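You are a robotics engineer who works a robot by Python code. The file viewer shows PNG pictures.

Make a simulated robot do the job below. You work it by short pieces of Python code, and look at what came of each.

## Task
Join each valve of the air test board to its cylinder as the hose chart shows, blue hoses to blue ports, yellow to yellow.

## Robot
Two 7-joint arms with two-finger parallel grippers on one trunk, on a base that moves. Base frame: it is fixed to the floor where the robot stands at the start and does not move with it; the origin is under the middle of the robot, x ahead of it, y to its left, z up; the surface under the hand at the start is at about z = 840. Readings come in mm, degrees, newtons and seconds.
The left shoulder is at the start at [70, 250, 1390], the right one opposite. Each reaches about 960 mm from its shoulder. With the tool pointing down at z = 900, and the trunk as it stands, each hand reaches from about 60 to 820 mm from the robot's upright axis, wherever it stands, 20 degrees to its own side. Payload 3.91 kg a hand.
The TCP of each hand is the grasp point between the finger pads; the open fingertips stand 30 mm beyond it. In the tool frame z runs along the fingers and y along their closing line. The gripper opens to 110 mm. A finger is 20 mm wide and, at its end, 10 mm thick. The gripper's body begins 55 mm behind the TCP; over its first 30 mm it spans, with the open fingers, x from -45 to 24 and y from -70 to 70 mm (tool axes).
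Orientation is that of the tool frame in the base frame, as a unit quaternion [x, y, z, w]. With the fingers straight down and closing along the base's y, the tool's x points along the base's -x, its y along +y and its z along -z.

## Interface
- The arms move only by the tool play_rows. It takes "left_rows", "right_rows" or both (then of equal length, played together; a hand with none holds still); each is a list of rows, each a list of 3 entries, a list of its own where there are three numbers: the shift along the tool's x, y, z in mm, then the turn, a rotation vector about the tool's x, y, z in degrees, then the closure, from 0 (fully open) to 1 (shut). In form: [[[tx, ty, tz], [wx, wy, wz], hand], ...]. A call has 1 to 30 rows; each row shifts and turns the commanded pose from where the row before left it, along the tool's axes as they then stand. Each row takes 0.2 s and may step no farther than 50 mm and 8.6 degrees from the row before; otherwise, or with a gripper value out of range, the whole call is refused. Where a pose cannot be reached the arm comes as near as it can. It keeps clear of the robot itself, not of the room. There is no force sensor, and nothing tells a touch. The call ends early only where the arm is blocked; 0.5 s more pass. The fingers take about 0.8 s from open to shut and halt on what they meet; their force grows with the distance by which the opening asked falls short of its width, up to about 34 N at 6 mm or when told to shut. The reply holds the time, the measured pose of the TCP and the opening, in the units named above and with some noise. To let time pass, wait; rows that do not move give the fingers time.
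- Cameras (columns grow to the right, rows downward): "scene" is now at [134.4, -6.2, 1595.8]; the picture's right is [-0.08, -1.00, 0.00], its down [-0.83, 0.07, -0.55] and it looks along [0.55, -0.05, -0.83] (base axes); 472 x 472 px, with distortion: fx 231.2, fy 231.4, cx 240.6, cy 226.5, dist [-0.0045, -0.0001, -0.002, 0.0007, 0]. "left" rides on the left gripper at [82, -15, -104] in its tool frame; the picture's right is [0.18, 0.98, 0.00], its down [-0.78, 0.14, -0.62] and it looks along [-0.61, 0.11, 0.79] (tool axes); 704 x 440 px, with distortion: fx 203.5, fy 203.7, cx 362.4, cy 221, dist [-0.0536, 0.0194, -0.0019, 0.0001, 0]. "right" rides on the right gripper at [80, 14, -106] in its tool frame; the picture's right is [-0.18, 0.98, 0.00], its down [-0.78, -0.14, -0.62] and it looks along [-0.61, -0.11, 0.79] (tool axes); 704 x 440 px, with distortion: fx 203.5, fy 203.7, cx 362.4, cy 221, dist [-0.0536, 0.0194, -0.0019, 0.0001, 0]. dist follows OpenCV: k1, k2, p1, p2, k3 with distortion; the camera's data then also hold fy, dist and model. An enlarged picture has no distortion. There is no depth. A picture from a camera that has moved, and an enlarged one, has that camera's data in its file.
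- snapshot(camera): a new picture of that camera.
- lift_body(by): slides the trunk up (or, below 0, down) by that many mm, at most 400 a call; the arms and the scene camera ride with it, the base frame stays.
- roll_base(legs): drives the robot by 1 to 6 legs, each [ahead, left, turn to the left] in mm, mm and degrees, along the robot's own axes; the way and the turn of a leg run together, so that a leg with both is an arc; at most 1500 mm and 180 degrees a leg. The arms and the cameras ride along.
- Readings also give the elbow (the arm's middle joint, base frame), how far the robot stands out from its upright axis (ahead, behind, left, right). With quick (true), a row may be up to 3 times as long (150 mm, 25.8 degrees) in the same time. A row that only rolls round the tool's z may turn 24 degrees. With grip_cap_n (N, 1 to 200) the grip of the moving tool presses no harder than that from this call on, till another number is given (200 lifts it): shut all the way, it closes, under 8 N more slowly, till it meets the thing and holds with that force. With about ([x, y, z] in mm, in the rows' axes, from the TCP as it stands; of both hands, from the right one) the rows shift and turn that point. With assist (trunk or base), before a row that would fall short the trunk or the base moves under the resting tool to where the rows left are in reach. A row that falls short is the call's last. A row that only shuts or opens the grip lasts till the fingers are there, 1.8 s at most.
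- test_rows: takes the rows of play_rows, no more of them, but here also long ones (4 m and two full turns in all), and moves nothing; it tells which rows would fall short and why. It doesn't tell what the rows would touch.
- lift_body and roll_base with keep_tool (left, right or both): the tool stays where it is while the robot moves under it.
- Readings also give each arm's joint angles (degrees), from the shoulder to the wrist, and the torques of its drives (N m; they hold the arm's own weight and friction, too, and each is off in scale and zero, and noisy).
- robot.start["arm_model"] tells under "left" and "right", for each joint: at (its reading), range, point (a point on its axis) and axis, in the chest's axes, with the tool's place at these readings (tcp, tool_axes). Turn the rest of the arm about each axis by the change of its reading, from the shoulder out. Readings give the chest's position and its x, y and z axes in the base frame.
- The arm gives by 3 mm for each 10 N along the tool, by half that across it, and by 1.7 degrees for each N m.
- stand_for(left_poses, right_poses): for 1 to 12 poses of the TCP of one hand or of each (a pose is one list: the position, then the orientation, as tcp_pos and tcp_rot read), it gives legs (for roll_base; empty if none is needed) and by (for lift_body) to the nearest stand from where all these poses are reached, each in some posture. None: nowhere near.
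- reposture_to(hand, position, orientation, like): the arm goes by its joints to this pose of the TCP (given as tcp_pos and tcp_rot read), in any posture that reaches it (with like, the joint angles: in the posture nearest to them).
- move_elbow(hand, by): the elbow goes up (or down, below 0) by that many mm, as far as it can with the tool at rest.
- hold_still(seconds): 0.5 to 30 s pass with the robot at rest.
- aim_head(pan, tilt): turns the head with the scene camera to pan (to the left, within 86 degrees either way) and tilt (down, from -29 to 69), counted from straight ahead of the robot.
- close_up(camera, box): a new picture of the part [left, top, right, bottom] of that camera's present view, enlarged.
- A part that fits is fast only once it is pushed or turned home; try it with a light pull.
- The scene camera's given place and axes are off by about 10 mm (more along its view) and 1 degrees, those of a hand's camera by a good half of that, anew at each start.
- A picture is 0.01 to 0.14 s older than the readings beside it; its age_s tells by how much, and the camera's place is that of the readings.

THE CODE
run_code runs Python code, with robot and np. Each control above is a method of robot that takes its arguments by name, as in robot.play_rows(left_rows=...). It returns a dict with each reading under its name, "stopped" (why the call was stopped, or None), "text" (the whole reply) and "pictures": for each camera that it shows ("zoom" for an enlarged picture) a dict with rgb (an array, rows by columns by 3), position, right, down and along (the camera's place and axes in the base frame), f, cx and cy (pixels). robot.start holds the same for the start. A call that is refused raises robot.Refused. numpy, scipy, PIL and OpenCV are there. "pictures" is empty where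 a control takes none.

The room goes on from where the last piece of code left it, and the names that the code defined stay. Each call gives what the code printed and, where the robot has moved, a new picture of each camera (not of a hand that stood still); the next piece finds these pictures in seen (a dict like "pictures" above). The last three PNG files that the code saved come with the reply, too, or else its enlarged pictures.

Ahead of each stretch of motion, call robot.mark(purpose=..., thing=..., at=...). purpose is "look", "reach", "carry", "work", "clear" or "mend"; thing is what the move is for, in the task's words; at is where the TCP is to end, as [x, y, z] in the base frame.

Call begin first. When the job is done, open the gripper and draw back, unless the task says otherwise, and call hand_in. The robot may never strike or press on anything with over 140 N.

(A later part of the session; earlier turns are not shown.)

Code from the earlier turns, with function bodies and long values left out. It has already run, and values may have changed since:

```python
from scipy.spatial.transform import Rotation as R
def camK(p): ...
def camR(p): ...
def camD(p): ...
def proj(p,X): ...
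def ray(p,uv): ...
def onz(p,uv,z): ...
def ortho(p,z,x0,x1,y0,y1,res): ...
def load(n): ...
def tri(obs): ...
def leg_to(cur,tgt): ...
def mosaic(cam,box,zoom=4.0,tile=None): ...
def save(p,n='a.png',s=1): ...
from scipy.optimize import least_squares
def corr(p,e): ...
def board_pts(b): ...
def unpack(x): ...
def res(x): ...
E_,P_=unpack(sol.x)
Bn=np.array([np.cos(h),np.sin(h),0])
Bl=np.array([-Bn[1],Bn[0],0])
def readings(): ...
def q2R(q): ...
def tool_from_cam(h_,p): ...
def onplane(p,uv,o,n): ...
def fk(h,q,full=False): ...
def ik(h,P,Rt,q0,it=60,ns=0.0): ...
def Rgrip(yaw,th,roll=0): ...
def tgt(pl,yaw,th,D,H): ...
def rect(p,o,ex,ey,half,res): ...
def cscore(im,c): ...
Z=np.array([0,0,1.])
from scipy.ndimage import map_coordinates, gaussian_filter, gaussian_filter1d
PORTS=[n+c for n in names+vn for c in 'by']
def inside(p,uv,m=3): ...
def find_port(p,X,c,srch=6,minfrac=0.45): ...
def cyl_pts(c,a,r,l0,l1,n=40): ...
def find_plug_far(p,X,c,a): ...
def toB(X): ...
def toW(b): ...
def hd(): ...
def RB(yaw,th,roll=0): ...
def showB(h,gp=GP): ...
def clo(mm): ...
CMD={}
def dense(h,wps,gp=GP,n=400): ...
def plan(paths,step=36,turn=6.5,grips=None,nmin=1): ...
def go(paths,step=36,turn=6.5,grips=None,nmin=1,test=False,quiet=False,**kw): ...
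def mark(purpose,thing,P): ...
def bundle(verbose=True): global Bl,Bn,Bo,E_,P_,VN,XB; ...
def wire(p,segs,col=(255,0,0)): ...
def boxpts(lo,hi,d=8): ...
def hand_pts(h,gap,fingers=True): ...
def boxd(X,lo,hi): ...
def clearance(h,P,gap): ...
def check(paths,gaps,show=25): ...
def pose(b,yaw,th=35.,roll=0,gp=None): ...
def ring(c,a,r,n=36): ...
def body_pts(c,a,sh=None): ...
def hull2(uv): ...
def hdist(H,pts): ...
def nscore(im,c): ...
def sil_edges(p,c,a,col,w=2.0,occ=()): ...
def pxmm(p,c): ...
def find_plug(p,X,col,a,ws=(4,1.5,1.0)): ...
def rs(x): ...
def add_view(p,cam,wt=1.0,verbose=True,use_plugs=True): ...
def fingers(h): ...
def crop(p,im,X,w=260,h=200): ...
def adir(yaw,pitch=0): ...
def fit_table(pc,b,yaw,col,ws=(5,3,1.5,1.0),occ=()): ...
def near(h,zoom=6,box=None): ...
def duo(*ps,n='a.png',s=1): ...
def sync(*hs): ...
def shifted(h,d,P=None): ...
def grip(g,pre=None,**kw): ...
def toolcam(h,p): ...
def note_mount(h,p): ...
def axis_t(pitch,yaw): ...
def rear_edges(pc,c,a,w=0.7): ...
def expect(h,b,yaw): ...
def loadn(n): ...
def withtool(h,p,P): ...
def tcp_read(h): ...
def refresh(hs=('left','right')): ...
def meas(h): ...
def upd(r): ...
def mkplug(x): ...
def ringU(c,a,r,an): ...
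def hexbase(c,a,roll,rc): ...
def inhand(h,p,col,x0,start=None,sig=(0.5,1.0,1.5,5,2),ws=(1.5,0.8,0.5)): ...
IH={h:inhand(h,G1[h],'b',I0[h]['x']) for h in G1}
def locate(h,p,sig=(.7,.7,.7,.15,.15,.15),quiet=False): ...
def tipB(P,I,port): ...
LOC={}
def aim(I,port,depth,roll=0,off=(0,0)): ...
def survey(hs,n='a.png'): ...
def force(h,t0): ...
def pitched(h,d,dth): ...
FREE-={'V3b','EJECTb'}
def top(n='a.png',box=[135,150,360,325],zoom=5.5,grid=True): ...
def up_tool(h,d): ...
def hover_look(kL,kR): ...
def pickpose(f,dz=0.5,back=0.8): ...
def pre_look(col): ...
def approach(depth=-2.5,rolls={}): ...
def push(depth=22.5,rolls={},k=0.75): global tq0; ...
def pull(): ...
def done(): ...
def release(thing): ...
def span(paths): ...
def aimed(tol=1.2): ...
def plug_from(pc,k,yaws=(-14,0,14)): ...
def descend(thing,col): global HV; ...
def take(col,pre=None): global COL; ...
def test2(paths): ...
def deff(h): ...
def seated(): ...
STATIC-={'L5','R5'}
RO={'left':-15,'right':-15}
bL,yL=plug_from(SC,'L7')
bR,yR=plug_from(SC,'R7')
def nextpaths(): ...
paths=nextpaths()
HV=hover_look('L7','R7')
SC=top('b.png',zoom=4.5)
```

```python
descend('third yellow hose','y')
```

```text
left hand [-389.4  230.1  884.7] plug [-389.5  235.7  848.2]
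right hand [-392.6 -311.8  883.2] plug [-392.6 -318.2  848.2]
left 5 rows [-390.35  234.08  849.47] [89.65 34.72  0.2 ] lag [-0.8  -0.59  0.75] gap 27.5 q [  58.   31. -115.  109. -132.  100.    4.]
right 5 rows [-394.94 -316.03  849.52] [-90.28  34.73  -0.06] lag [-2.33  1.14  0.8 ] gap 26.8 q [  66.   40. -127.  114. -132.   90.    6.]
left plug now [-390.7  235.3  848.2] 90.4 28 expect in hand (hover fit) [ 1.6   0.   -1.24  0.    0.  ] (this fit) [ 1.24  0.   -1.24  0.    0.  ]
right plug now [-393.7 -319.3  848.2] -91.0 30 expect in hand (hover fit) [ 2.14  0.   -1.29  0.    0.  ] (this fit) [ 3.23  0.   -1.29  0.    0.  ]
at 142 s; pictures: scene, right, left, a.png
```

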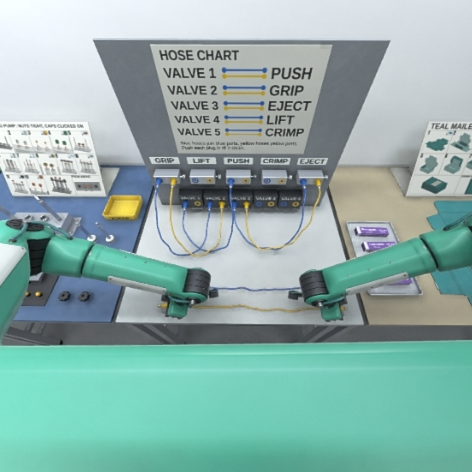

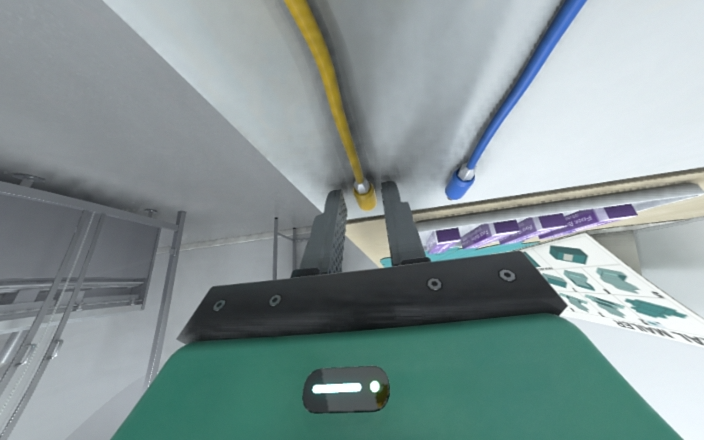

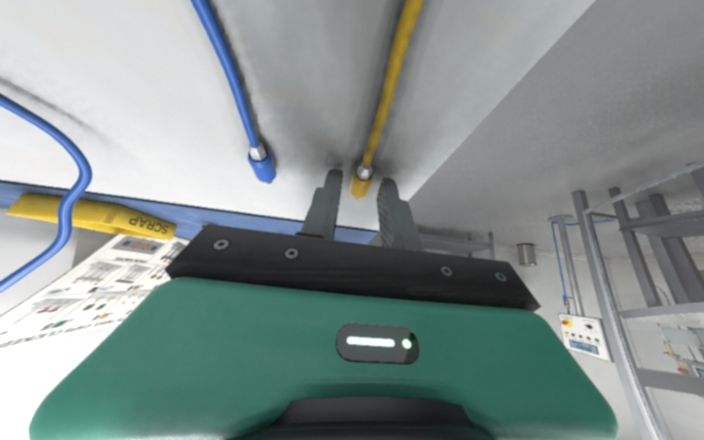

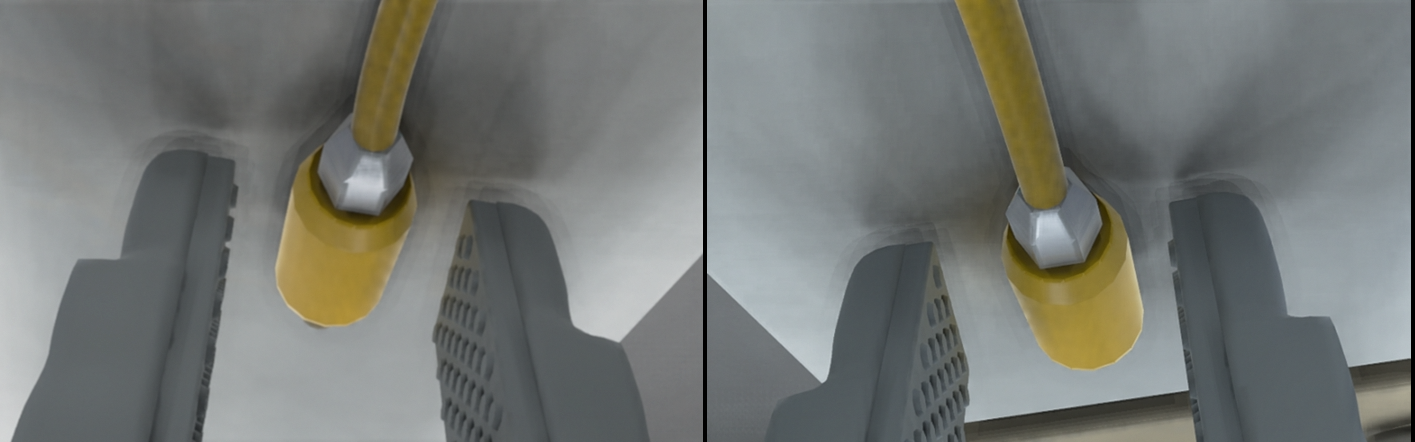

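```python
take('y',pre={'left':[0,0,-0.7]});STATIC-={'L7','R7'}
TG={'left':'V1y','right':'PUSHy'};RO={'left':10,'right':10}
bL,yL=HV['left'][:2];bR,yR=HV['right'][:2]
tL,tR=toB(P_[TG['left']]),toB(P_[TG['right']])
paths={'left':[pose(bL+[6,-5,40],yL-8,33),pose([-290,208,1005],42,33),pose([-190,170,990],5,35,6),pose(tL+[-105,-5,32],0,35,10),aim(IH['left'],TG['left'],-14,RO['left'])],
       'right':[pose(bR+[6,5,42],yR+6,33),pose([-295,-255,1020],-52,33),pose([-160,-75,1045],-10,35,6),pose(tR+[-80,-6,5],0,35,10),aim(IH['right'],TG['right'],-14,RO['right'])]}
check(paths,{'left':14,'right':14},show=40);test2(paths);span(paths)
for h in TG: print(h,{k:round(float(v)) for k,v in clearance(h,aim(IH[h],TG[h],13.5,RO[h]),27).items() if v<40})
```

```text
left [-390.52  235.3   849.04] [89.6  34.76  0.12] gap 13.1 None
right [-393.64 -316.94  849.36] [-90.29  34.74   0.33] gap 13.1 None
left in hand [ 1.11  0.29 -0.2   0.67  0.36] hex [29.91  5.05] n 26 43 res 0.21 tip side/up [0.45 0.09]
right in hand [ 0.84 -0.53 -1.07  0.8  -0.88] hex [28.38  5.05] n 26 43 res 0.2 tip side/up [-0.92 -0.72]
clear {('left', 'table'): (0.5, 0.0), ('left', 'valves'): (29.6, 1.0), ('left', 'V1b'): (22.9, 1.0), ('left', 'V2b'): (18.7, 1.0), ('left', 'GRIPy'): (24.1, 1.0), ('right', 'table'): (1.2, 0.0), ('right', 'cyl'): (29.2, 1.0), ('right', 'PUSHb'): (26.3, 1.0)} hands 72
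every row is in reach
plug distance [552. 550. 546. 538. 528. 517. 504. 490. 474. 455. 431. 404. 374. 343. 312. 283. 261. 246. 234. 225. 223. 225. 227.]
left {'valves': 2, 'cyl': 22, 'V1b': 15, 'V2b': 10, 'GRIPy': 20}
right {'cyl': 2, 'PUSHb': 19}
at 143 s; pictures: scene, right, left, a.png
```

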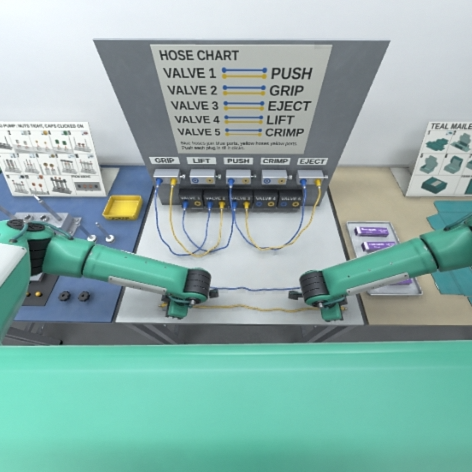

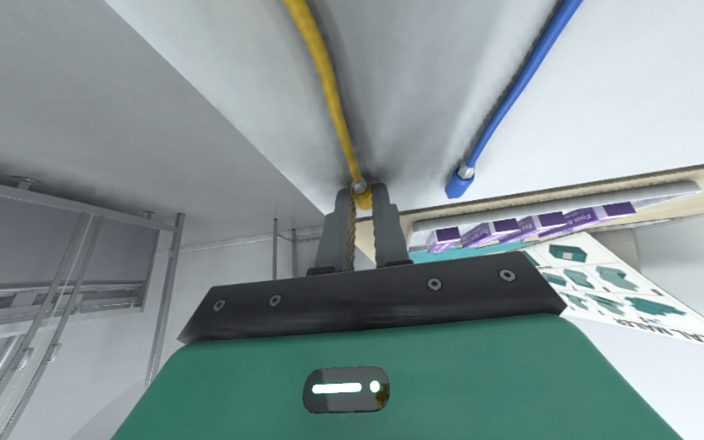

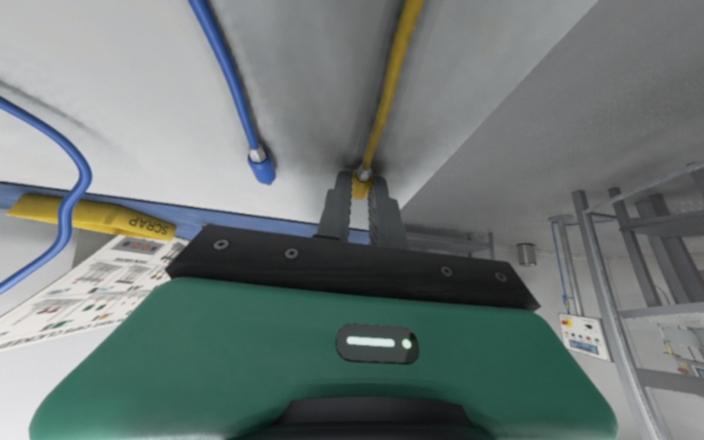

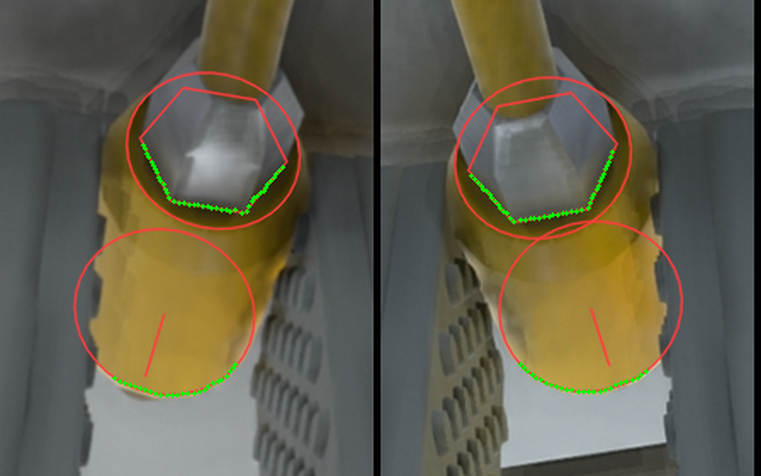

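```python
def find_outer(p,X,c):
    if not inside(p,proj(p,X),-10)[0]: return None
    res=0.2;im,g=rect(p,X,-Bl,-Z,19,res);s=gaussian_filter(cscore(im,c),1.2)
    an=np.arange(90)*np.pi/45;dirs=np.c_[np.cos(an),np.sin(an)];ctr=np.zeros(2)
    H=hull2(proj(p,cyl_pts(X,Bn,8.2,-37,0)))
    for w in(3.0,1.2):
        ts=np.arange(-w-.6,w+.61,0.1);Q=ctr+dirs[:,None,:]*(12.5+ts)[None,:,None]
        v=map_coordinates(s,[(Q[...,1]-g[0])/res,(Q[...,0]-g[0])/res],order=1);d=-np.gradient(gaussian_filter1d(v,2,axis=1),axis=1)
        q=ctr+dirs*12.5;ok=hdist(H,proj(p,X-np.outer(q[:,0],Bl)-np.outer(q[:,1],Z)))>0;pts=[]
        for a in np.where(ok)[0]:
            k=6+d[a,6:-6].argmax()
            if v[a,k-6]-v[a,k+6]>25 and v[a,k+6]<30:
                kk=slice(k-5,k+6);wt=np.clip(d[a,kk]-0.5*d[a,k],0,None);pts.append(ctr+dirs[a]*(12.5+wt@ts[kk]/wt.sum()))
        if len(pts)<40: return None
        pts=np.array(pts);so=least_squares(lambda x:np.r_[np.linalg.norm(pts-x[:2],axis=1)-x[2],(x[2]-12.5)*3],np.r_[ctr,12.5],loss='cauchy',f_scale=0.25);ctr=so.x[:2]
    fr=(np.abs(so.fun[:-1])<0.4).sum()/90
    return (X-Bl*ctr[0]-Z*ctr[1],fr) if fr>0.45 else None
def locate(h,p,sig=(.7,.7,.7,.15,.15,.15),quiet=False):
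    pc=corr(p,E_[h]);K=[];UV=[];SG=[]
    for k in PORTS:
        if (P_[k]-pc['position'])@pc['along']<25: continue
        f=find_port(pc,P_[k],k[-1],srch=4,minfrac=0.33) if k in FREE else find_outer(pc,P_[k],k[-1])
        if f is not None: K.append(k);UV.append(proj(pc,f[0])[0]);SG.append(max(0.5,0.12*pxmm(pc,P_[k]))/min(1,f[1]/0.85)**2)
    e=np.zeros(6);rms=0
    if K:
        UV=np.array(UV);SG=np.array(SG)[:,None];X=np.array([P_[k] for k in K])
        so=least_squares(lambda e:np.r_[((proj(corr(p,E_[h]+e),X)-UV)/SG).ravel(),e/sig],e,loss='soft_l1');e=so.x;rms=np.sqrt(np.mean(so.fun[:-6]**2))
    pw=corr(p,E_[h]+e);pt=toolcam(h,p);Rt=R.from_matrix(camR(pw).T@camR(pt)).as_matrix();t=pw['position']-Rt@pt['position']
    if not quiet: print(h,'ports',' '.join(sorted(K)),'corr',e.round(2),'rms',round(rms,2))
    return (t,Rt),pw
mark('carry','third yellow hose to VALVE 1 and PUSH',paths['left'][-1])
r=go(paths,step=32,turn=6)
BOX={'left':[40,90,560,270],'right':[130,20,640,280]}
survey(TG)
SC=top('b.png',zoom=4.5)
```

```text
left 22 rows [-39.59 173.82 900.48] [-0.47 34.34  9.72] lag [1.02 2.11 0.15] gap 13.3 q [  83.   21. -129.   83. -141.   51.  -87.]
right 22 rows [ -42.23  -16.82 1027.5 ] [ 0.93 34.96 10.07] lag [-1.8   0.79  1.16] gap 13.1 q [  92.   18. -121.   92. -132.   48.  -77.]
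left in hand [ 1.13  0.29 -0.1   1.57  0.32] hex [30.01  5.04] n 27 43 res 0.23 tip side/up [0.43 0.6 ]
left ports V1b V1y V2b V2y V3b V3y corr [-0.02 -0.85  0.01  0.08 -0.    0.07] rms 0.15
   V1y tip [-13.3    2.02  -0.65] yaw/pitch [-0.33  0.85] | cmd tip [-13.98  -0.1    0.5 ]
right in hand [ 0.89 -0.46 -0.99  1.39 -0.62] hex [28.84  5.03] n 27 43 res 0.14 tip side/up [-0.73 -0.38]
right ports CRIMPb CRIMPy GRIPy LIFTb LIFTy PUSHy V1y V2b V3b V3y V4b V4y V5b V5y corr [-0.49  0.53 -0.27  0.01  0.08  0.06] rms 0.19
   PUSHy tip [-15.91   0.57   2.01] yaw/pitch [0.14 1.23] | cmd tip [-13.96   0.12   0.37]
at 149 s; pictures: scene, right, left, a.png, b.png
```

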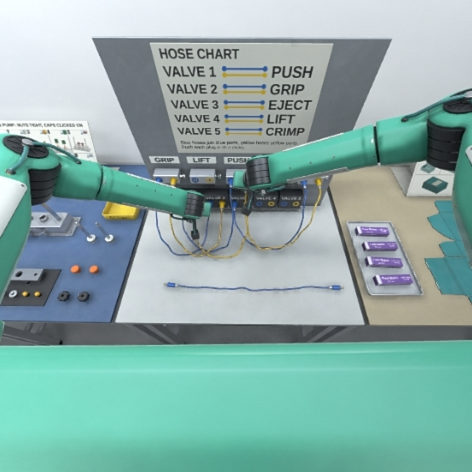

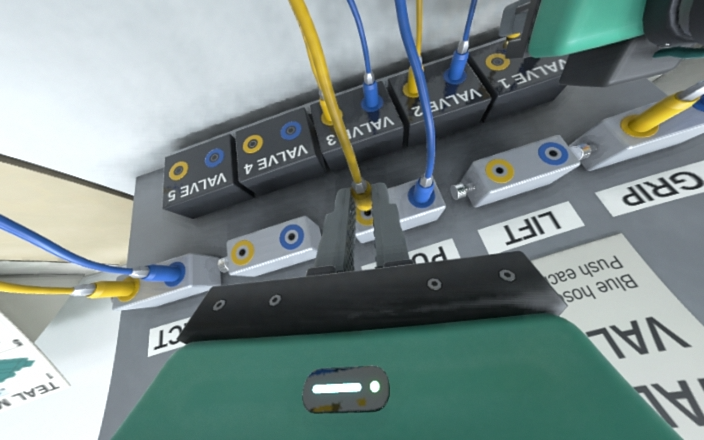

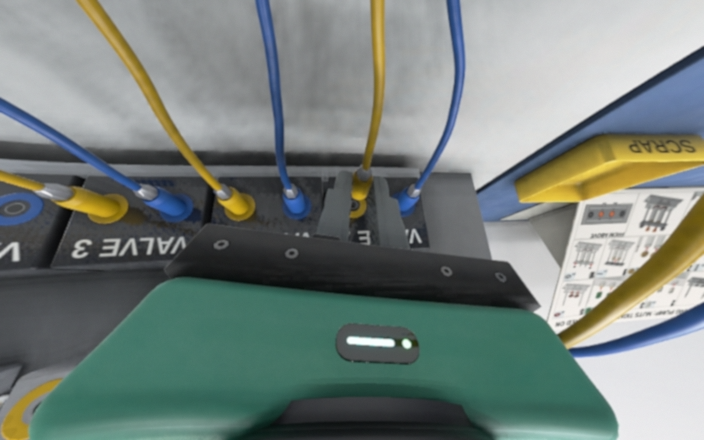

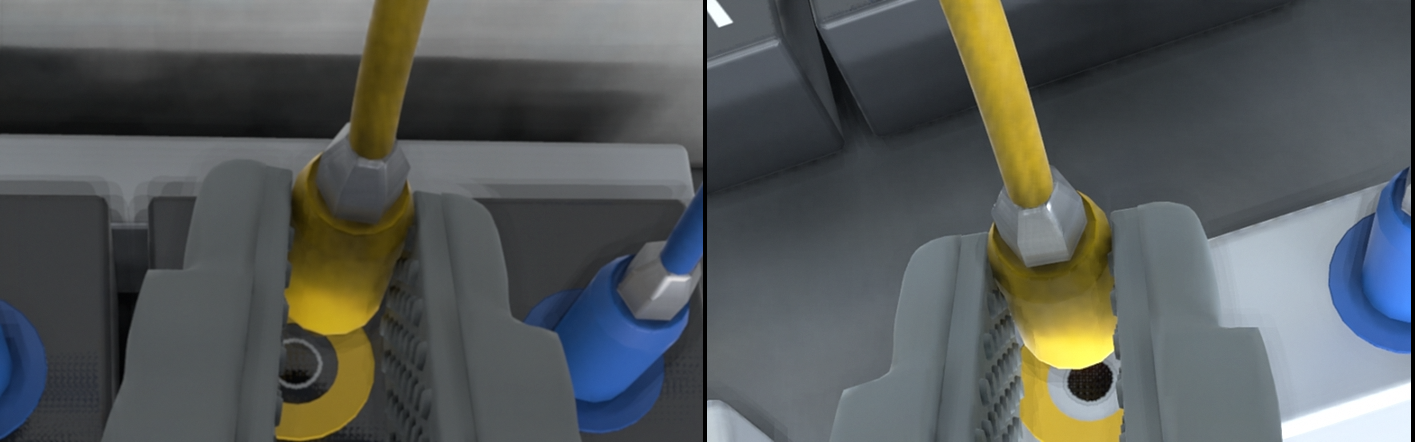

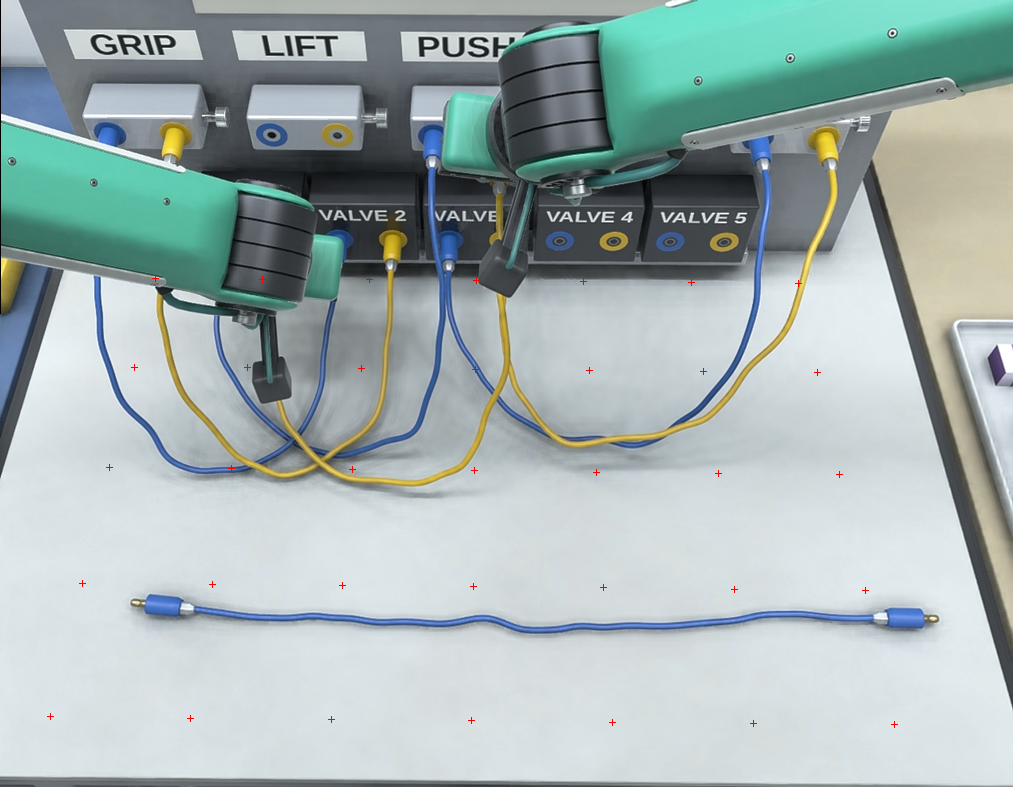

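```python
approach(rolls=RO)
if aimed():
    push(rolls=RO)
    if seated(): pull();print('held',seated())
SC=top('b.png',zoom=5.5)
```

```text
left 4 rows [-28.53 170.12 901.38] [-0.27 34.39 10.32] lag [ 0.59 -1.6   1.14] gap 13.3 q [  81.   21. -126.   80. -140.   52.  -90.]
right 4 rows [ -29.28  -17.68 1027.63] [ 0.93 34.39  9.96] lag [-0.33 -0.02  1.37] gap 13.1 q [  92.   18. -121.   89. -130.   46.  -80.]
left in hand [ 1.18  0.3  -0.11  1.67  0.25] hex [30.    5.04] n 27 43 res 0.2 tip side/up [0.41 0.63]
left ports V1b V1y V2b V2y V3b V3y corr [ 0.23 -0.71 -0.94  0.08 -0.1   0.03] rms 0.17
   V1y tip [-3.05 -1.84  0.7 ] yaw/pitch [-0.31  0.99] | cmd tip [-2.45 -0.03  0.03]
right in hand [ 0.95 -0.46 -1.02  1.37 -0.57] hex [28.93  5.02] n 26 43 res 0.16 tip side/up [-0.71 -0.41]
right ports CRIMPb CRIMPy LIFTb LIFTy V1y V2b V3y V4b V4y V5b V5y corr [-1.19 -0.67  1.27  0.01  0.04  0.15] rms 0.16
   PUSHy tip [-1.91 -0.71  0.06] yaw/pitch [0.23 0.67] | cmd tip [-2.44  0.03 -0.03]
at 151 s; pictures: scene, right, left, a.png, b.png
```

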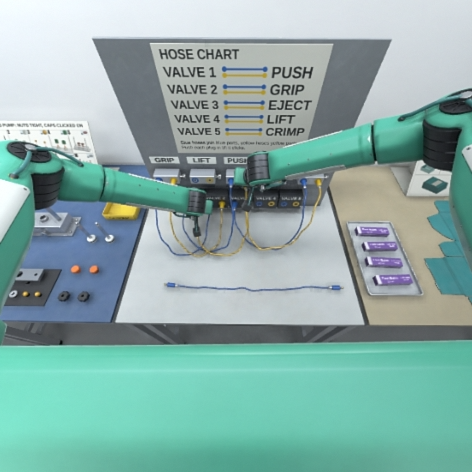

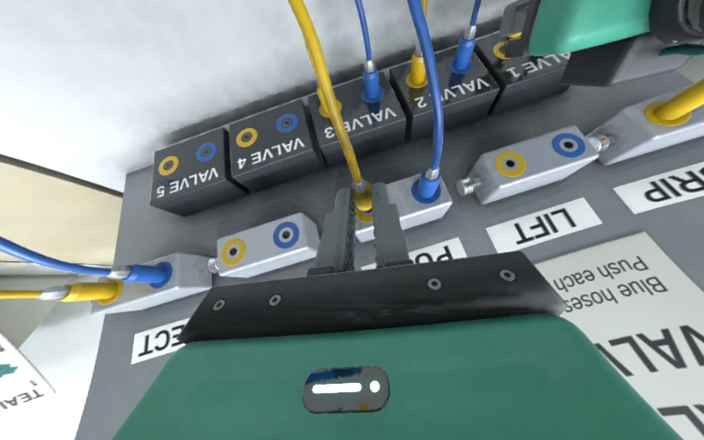

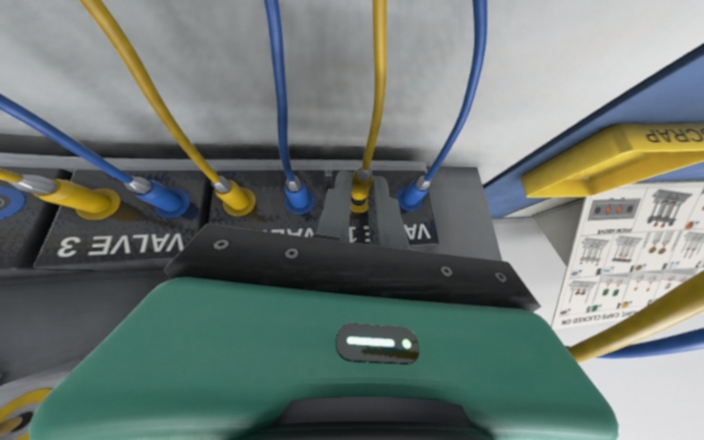

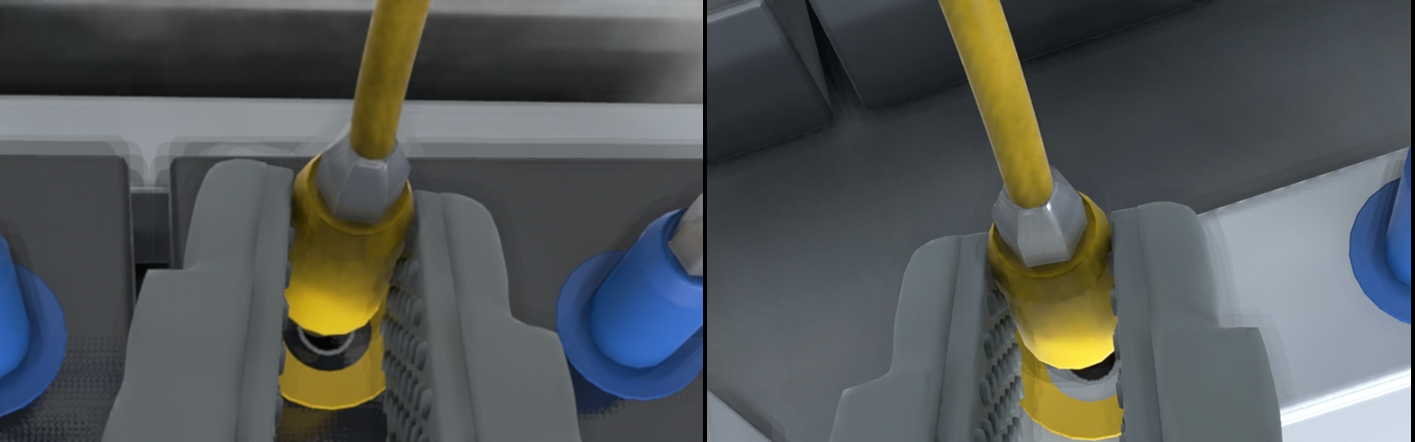

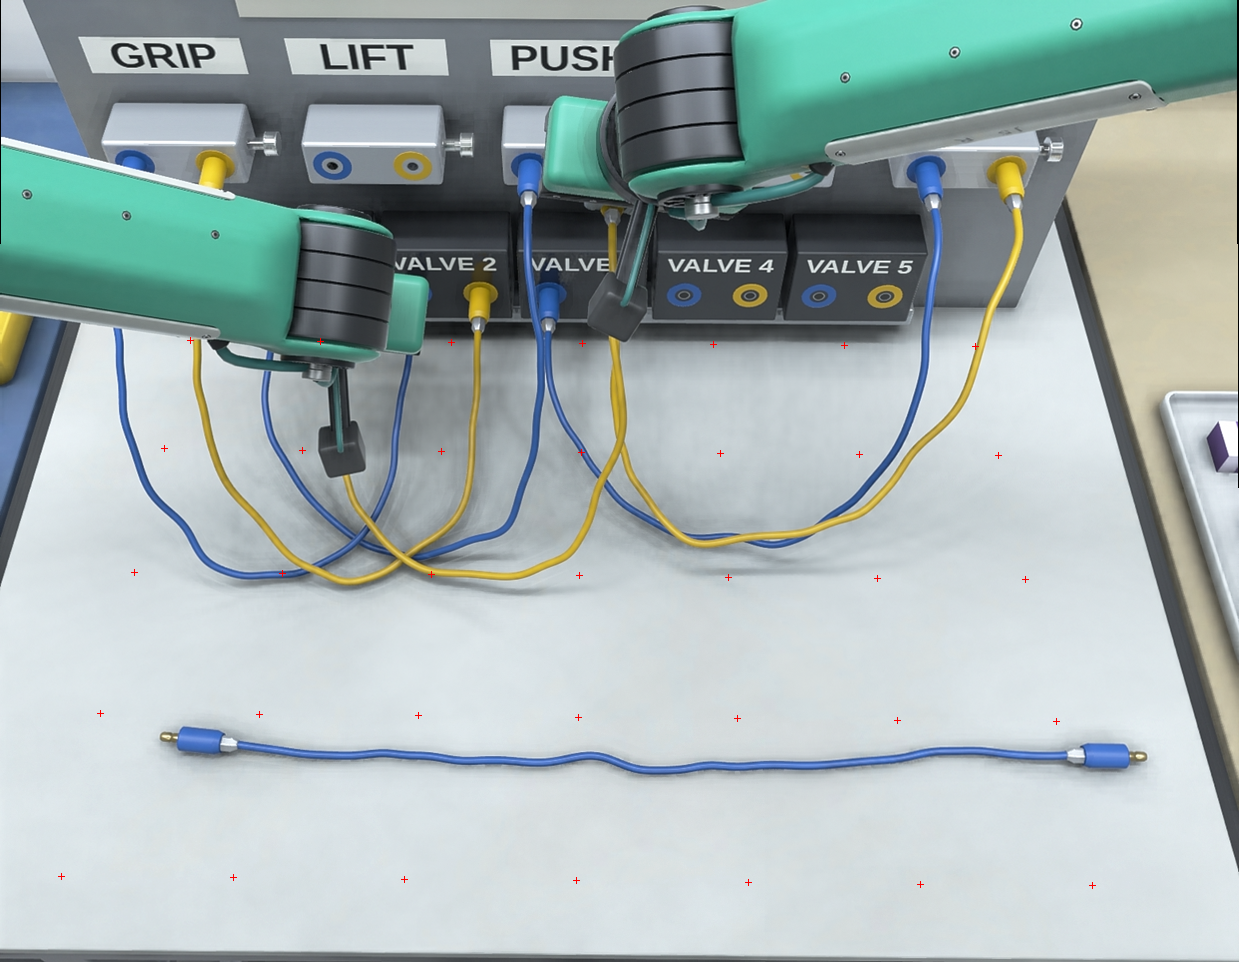

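```python
paths={}
for h in TG:
    d=tipB(LOC[h],IH[h],TG[h])[0];paths[h]=[shifted(h,[0.5 if h=='left' else 0,-0.7*d[1],-0.7*(d[2]-0.2)])]
r=go(paths,nmin=2)
survey(TG)
for h in TG:
    d=tipB(CMD[h],IH[h],TG[h])[0];CMD[h]=shifted(h,[0,-d[1],-d[2]+0.1])
if aimed():
    push(rolls=RO)
    if seated(): pull();print('held',seated())
```

```text
left 2 rows [-28.91 172.22 902.14] [-0.34 34.34 10.27] lag [-0.28 -0.79  2.26] gap 13.7 q [  81.   21. -126.   80. -140.   52.  -90.]
right 2 rows [ -28.9   -17.5  1027.65] [ 0.93 34.4   9.96] lag [ 0.06 -0.34  1.29] gap 13.1 q [  92.   18. -121.   89. -130.   46.  -80.]
left in hand [ 1.18  0.25 -0.11  1.7   0.23] hex [-29.75   5.04] n 30 43 res 0.22 tip side/up [0.35 0.65]
left ports V1b V1y V2b V2y V3b V3y corr [-0.69 -1.33  0.11  0.1  -0.05  0.03] rms 0.21
   V1y tip [-2.51 -0.4   0.46] yaw/pitch [-0.35  0.97] | cmd tip [-1.95  1.19 -0.32]
right in hand [ 1.01 -0.45 -1.04  1.41 -0.55] hex [28.64  5.02] n 26 43 res 0.16 tip side/up [-0.7  -0.41]
right ports CRIMPb CRIMPy LIFTb LIFTy V1y V2b V3b V3y V4b V4y V5b V5y corr [-1.12 -0.66  1.27  0.01  0.03  0.15] rms 0.17
   PUSHy tip [-1.46 -0.46  0.09] yaw/pitch [0.23 0.71] | cmd tip [-2.38  0.54  0.07]
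left 9 rows [-14.12 171.79 900.62] [-0.15 33.69 10.36] lag [-9.94  0.03  0.25] gap 13.7 q [  80.   19. -125.   75. -136.   50.  -94.]
right 9 rows [ -12.82  -16.98 1026.05] [ 0.42 34.36  9.83] lag [-8.74  0.7  -0.36] gap 13.3 q [  91.   16. -121.   84. -126.   45.  -84.]
left force [16.8 -0.8 -2.7]
right force [17.4  3.3 -0.5]
left in hand [ 1.14  0.28 -0.18  3.56  0.09] hex [29.28  5.04] n 30 43 res 0.23 tip side/up [0.32 1.4 ]
left ports V1b V2b V2y V3b V3y corr [-0.02 -0.27  0.39  0.02  0.    0.06] rms 0.09
   V1y tip [12.76  0.01  0.59] yaw/pitch [-0.48  2.2 ] | cmd tip [22.42 -0.23  1.25]
right in hand [ 1.02 -0.41 -1.03  2.32 -0.35] hex [28.44  5.03] n 28 43 res 0.21 tip side/up [-0.56  0.  ]
right ports CRIMPb CRIMPy LIFTb LIFTy PUSHb V2b V2y V3b V3y V4b V4y V5b V5y corr [-0.76  0.38 -0.73  0.07 -0.   -0.03] rms 0.18
   PUSHy tip [13.   -0.06  0.39] yaw/pitch [-0.19  1.52] | cmd tip [22.51 -0.01  0.94]
depths [np.float64(13.6), np.float64(13.4)]
left 4 rows [-14.62 172.01 900.34] [-0.21 34.39  9.82] lag [ 3.22  0.25 -0.02] gap 13.7 q [  81.   20. -125.   78. -139.   50.  -92.]
right 4 rows [ -12.45  -17.48 1026.56] [ 0.31 34.61 10.09] lag [5.14 0.2  0.15] gap 13.3 q [  92.   17. -121.   86. -128.   46.  -82.]
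left force [-5.4  0.9  1.1]
right force [-6.2 -1.3  0.3]
left in hand [ 1.14  0.26 -0.16  3.19  0.08] hex [29.54  5.04] n 29 43 res 0.24 tip side/up [0.29 1.26]
left ports V1b V2b V2y V3b V3y corr [-0.26 -0.01  0.76 -0.01  0.02  0.03] rms 0.09
   V1y tip [12.76  0.01  0.71] yaw/pitch [-0.55  2.56] | cmd tip [ 8.79 -0.14  0.56]
right in hand [ 0.98 -0.33 -1.01  2.15 -0.34] hex [28.56  5.03] n 29 43 res 0.2 tip side/up [-0.48 -0.05]
right ports CRIMPb CRIMPy LIFTb LIFTy PUSHb V2b V2y V3b V3y V4b V4y V5b V5y corr [-0.78 -0.21 -0.93  0.12  0.07  0.01] rms 0.18
   PUSHy tip [12.94 -0.1   0.42] yaw/pitch [-0.24  1.58] | cmd tip [8.96 0.17 0.35]
depths [np.float64(13.9), np.float64(13.4)]
held True
at 155 s; pictures: scene, right, left, a.png
```

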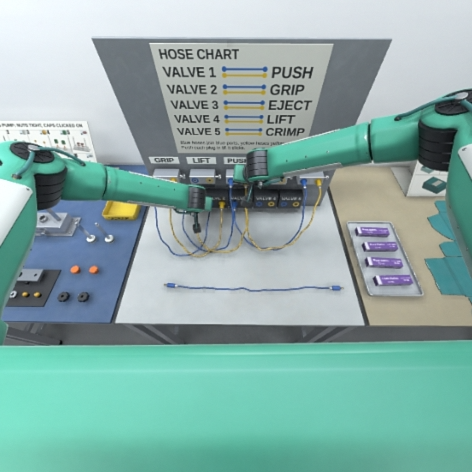

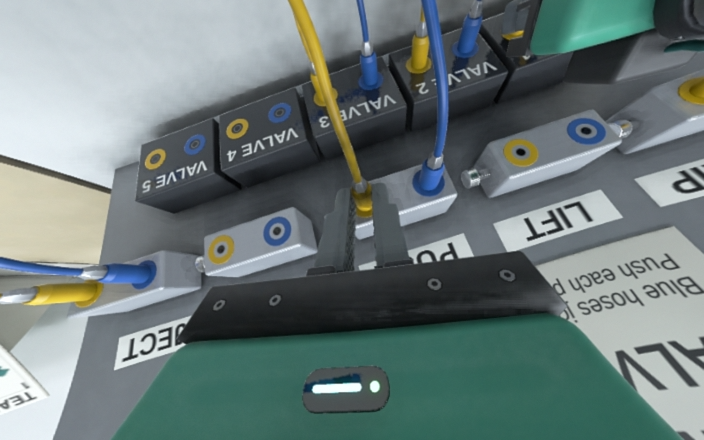

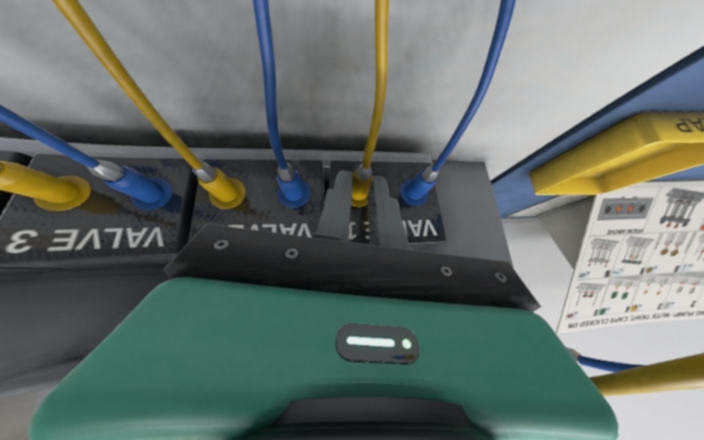

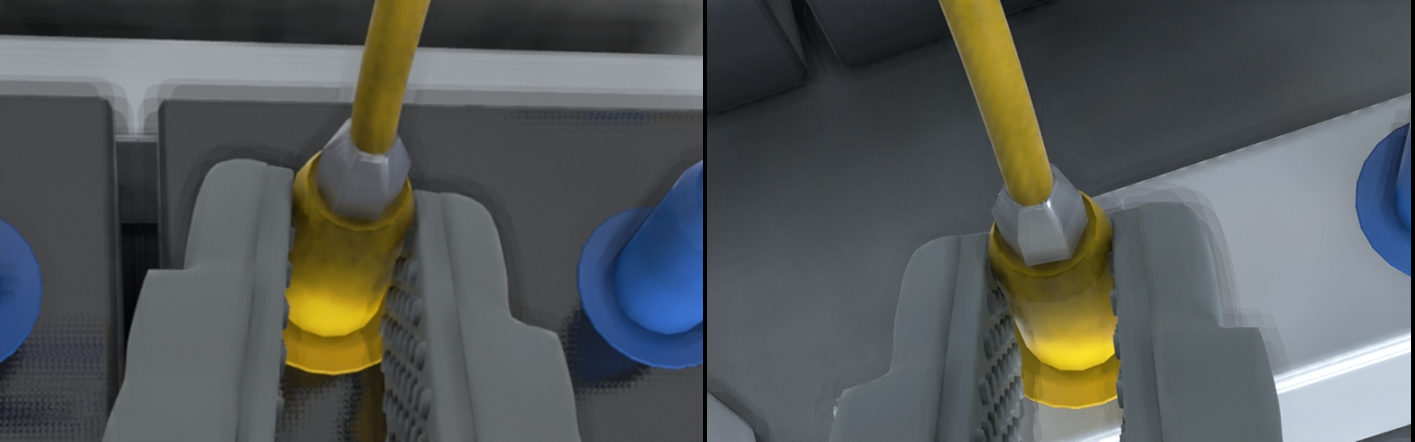

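```python
done();SC=top('b.png',zoom=5.5,box=[140,255,360,325])
bL,yL=plug_from(SC,'L6');bR,yR=plug_from(SC,'R6')
def nextpaths(): return {'left':[up_tool('left',42),pose([-160,166,998],4,35,9),pose(bL+[22,-20,110],yL-30,35,2),pose(bL+[0,-6,36],yL)],
       'right':[up_tool('right',38),pose([-175,-85,1060],-20,35,7),pose(bR+[10,50,115],yR+16),pose(bR+[0,6,36],yR)]}
check(nextpaths(),{'left':27,'right':27});test2(nextpaths())
```

```text
L6 [-319.1  232.   848.2] 83.9 78 0.09 moved [-0.7  0.9  0. ]
R6 [-323.6 -322.4  848.2] -90.3 78 0.1 moved [0.2 0.5 0. ]
clear {('left', 'valves'): (6.7, 0.0), ('left', 'cyl'): (24.4, 0.0), ('left', 'V1b'): (15.5, 0.0), ('left', 'V2b'): (10.2, 0.02), ('left', 'GRIPy'): (19.7, 0.0), ('left', 'V1y'): (3.6, 0.04), ('right', 'cyl'): (6.3, 0.0), ('right', 'PUSHb'): (19.1, 0.0), ('right', 'PUSHy'): (3.9, 0.0)} hands 71
every row is in reach
at 155 s; pictures: scene, b.png
```

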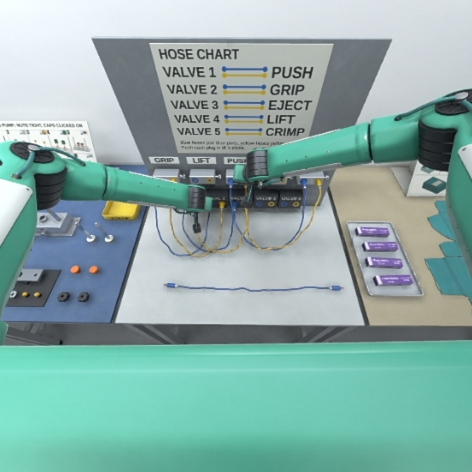

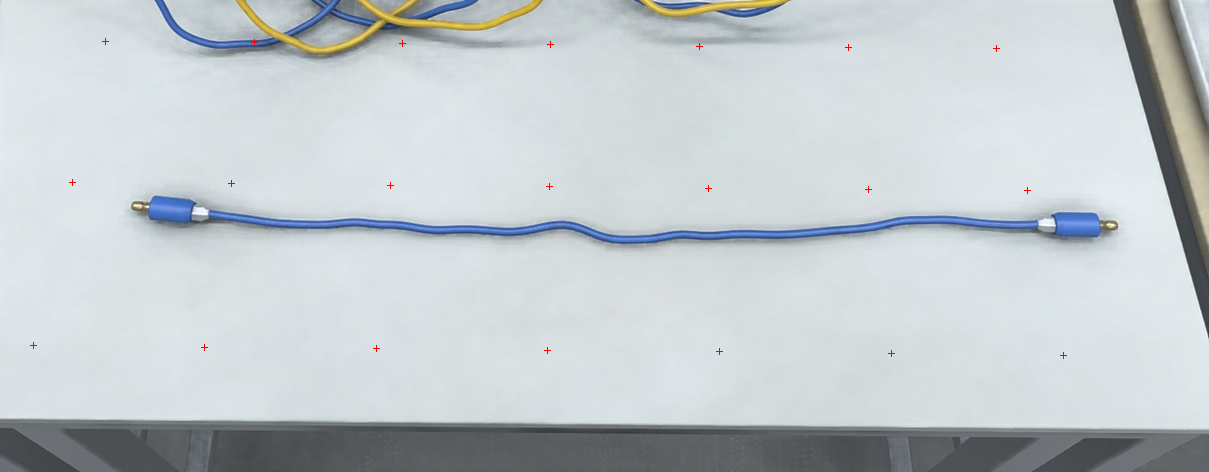

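```python
release('third yellow hose')
paths=nextpaths();mark('reach','last blue hose',paths['left'][-1])
r=go(paths,step=38)
HV=hover_look('L6','R6')
SC=top('b.png',zoom=4.5)
if np.linalg.norm(HV['left'][0]-bL)<4 and np.linalg.norm(HV['right'][0]-bR)<4: descend('last blue hose','b')
```

```text
left [-18.35 171.29 899.21] [-0.31 33.86 10.33] gap 27.1 None
right [ -17.76  -16.08 1027.49] [ 0.79 34.09 10.11] gap 27.0 None
left 19 rows [-319.28  225.23  883.2 ] [83.93 35.06 -0.18] lag [-0.22 -0.72 -1.02] gap 27.1 q [  62.   30. -111.  107. -131.  102.   -8.]
right 19 rows [-325.03 -316.8   883.61] [-90.37  35.15   0.16] lag [-1.45 -0.38 -0.61] gap 27.0 q [  73.   39. -125.  110. -125.   90.   -2.]
L6 [-319.3  232.   848.2] 84.4 52 0.05 vs scene [-0.2  0.   0. ]
R6 [-324.6 -322.7  848.2] -90.5 69 0.08 vs scene [-1.  -0.3  0. ]
left hand [-319.1  225.3  883.3] plug [-319.1  232.1  848.2]
right hand [-324.2 -316.6  883.7] plug [-323.8 -322.5  848.2]
left 5 rows [-320.41  231.19  849.92] [84.5  34.67 -0.24] lag [-1.21  0.12  1.2 ] gap 27.1 q [  60.   29. -112.  102. -133.   98.   -8.]
right 5 rows [-324.79 -320.64  849.76] [-90.42  34.77   0.15] lag [-1.    0.82  1.04] gap 27.0 q [  70.   38. -126.  106. -127.   86.   -2.]
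left plug now [-320.4  232.9  848.2] 85.1 31 expect in hand (hover fit) [ 1.   0.  -1.7  0.   0. ] (this fit) [ 1.75  0.   -1.69  0.    0.  ]
right plug now [-324.3 -322.7  848.2] -91.5 37 expect in hand (hover fit) [ 1.82  0.   -1.53  0.    0.  ] (this fit) [ 2.09  0.   -1.53  0.    0.  ]
at 162 s; pictures: scene, right, left, b.png, a.png
```

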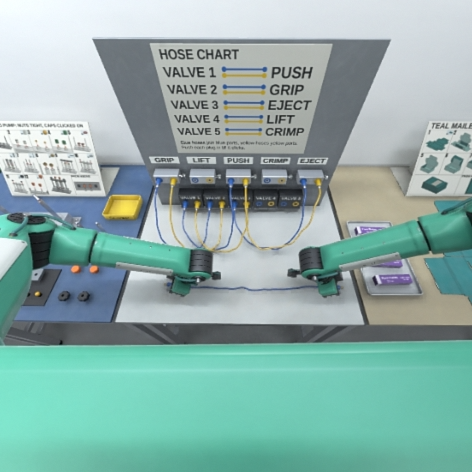

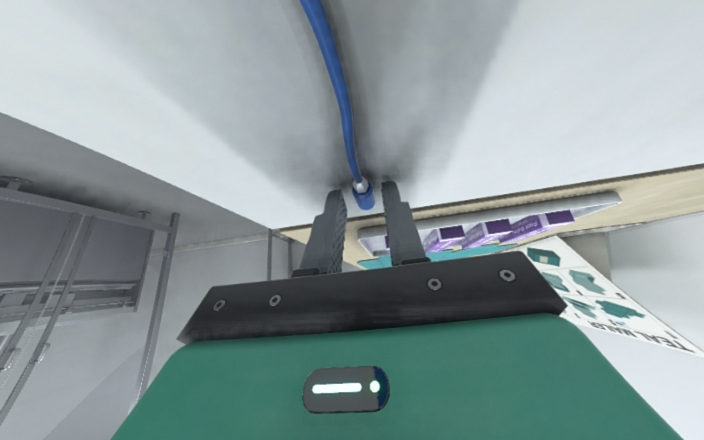

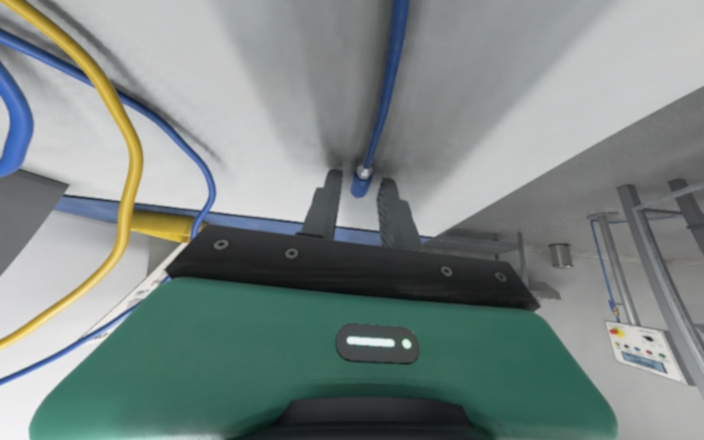

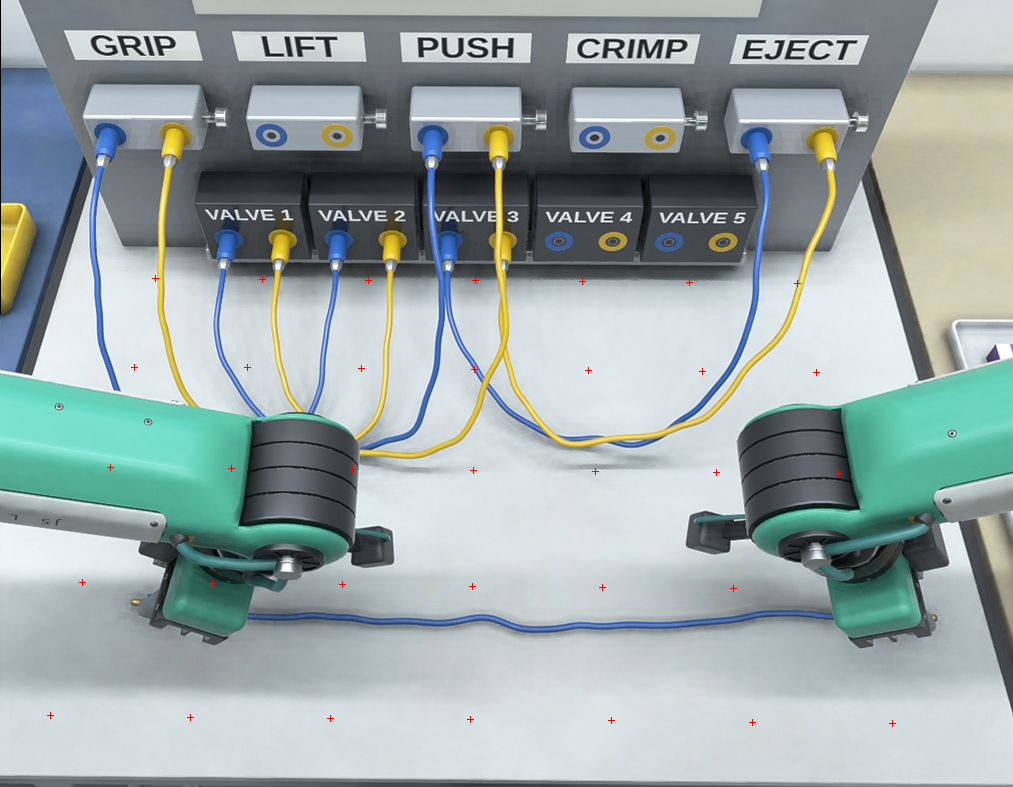

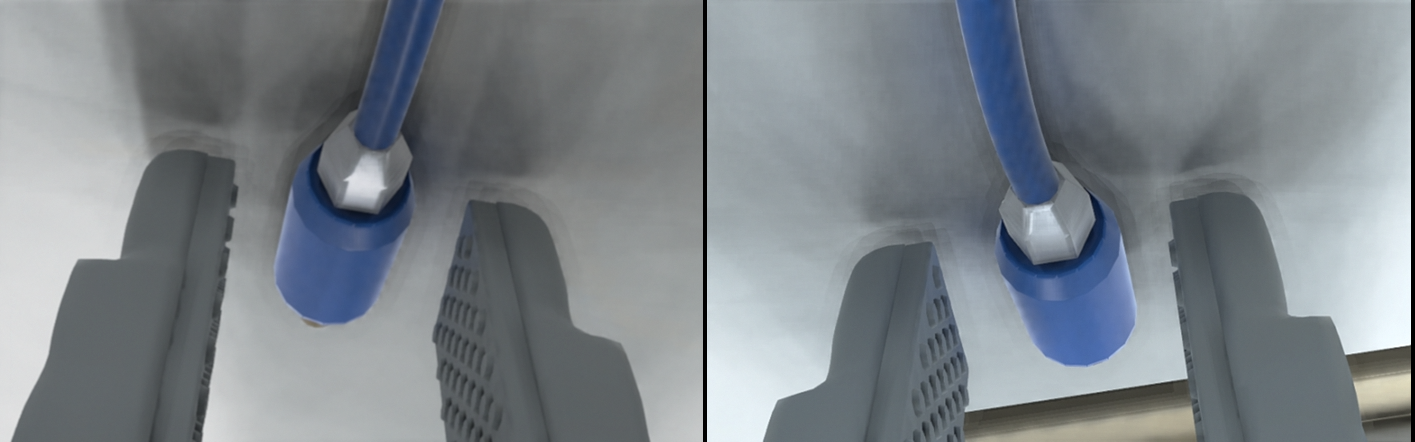

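```python
take('b',pre={'left':[0,0,-0.9],'right':[0,0,-0.5]})
TG={'left':'LIFTb','right':'V4b'};RO={'left':0,'right':13}
bL,yL=HV['left'][:2];bR,yR=HV['right'][:2]
tL,tR=toB(P_[TG['left']]),toB(P_[TG['right']])
paths={'left':[pose(bL+[4,-4,38],yL-7),pose([-262,195,1010],38),pose(tL+[-120,2,8],3),aim(IH['left'],TG['left'],-14,RO['left'])],
       'right':[pose(bR+[4,7,40],yR+5),pose([-285,-205,995],-46),pose([-200,-96,998],-6,35,8),pose(tR+[-105,-7,34],0,35,13),aim(IH['right'],TG['right'],-14,RO['right'])]}
check(paths,{'left':14,'right':14},show=40);test2(paths);span(paths)
for h in TG: print(h,{k:round(float(v)) for k,v in clearance(h,aim(IH[h],TG[h],13.5,RO[h]),27).items() if v<40})
```

```text
left [-319.19  230.39  848.4 ] [84.57 34.73 -0.14] gap 13.4 None
right [-323.88 -321.16  848.85] [-90.31  34.71   0.02] gap 13.2 None
left in hand [ 1.34  0.27 -0.26  1.14  0.18] hex [32.56  5.06] n 29 43 res 0.21 tip side/up [0.35 0.25]
right in hand [ 1.02 -0.39 -0.76  0.79 -0.01] hex [29.03  5.05] n 28 43 res 0.16 tip side/up [-0.39 -0.4 ]
clear {('left', 'table'): (0.3, 0.0), ('left', 'cyl'): (29.9, 1.0), ('right', 'table'): (0.7, 0.0), ('right', 'valves'): (29.6, 1.0), ('right', 'V3y'): (24.4, 1.0), ('right', 'PUSHy'): (19.2, 1.0)} hands 96
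every row is in reach
plug distance [553. 551. 546. 533. 513. 493. 471. 449. 427. 406. 385. 365. 345. 325. 306. 287. 270. 262. 260. 262. 264. 265. 266. 266.]
left {'cyl': 2, 'GRIPy': 39}
right {'valves': 2, 'cyl': 22, 'V3y': 17, 'PUSHy': 15}
at 163 s; pictures: scene, right, left, a.png
```

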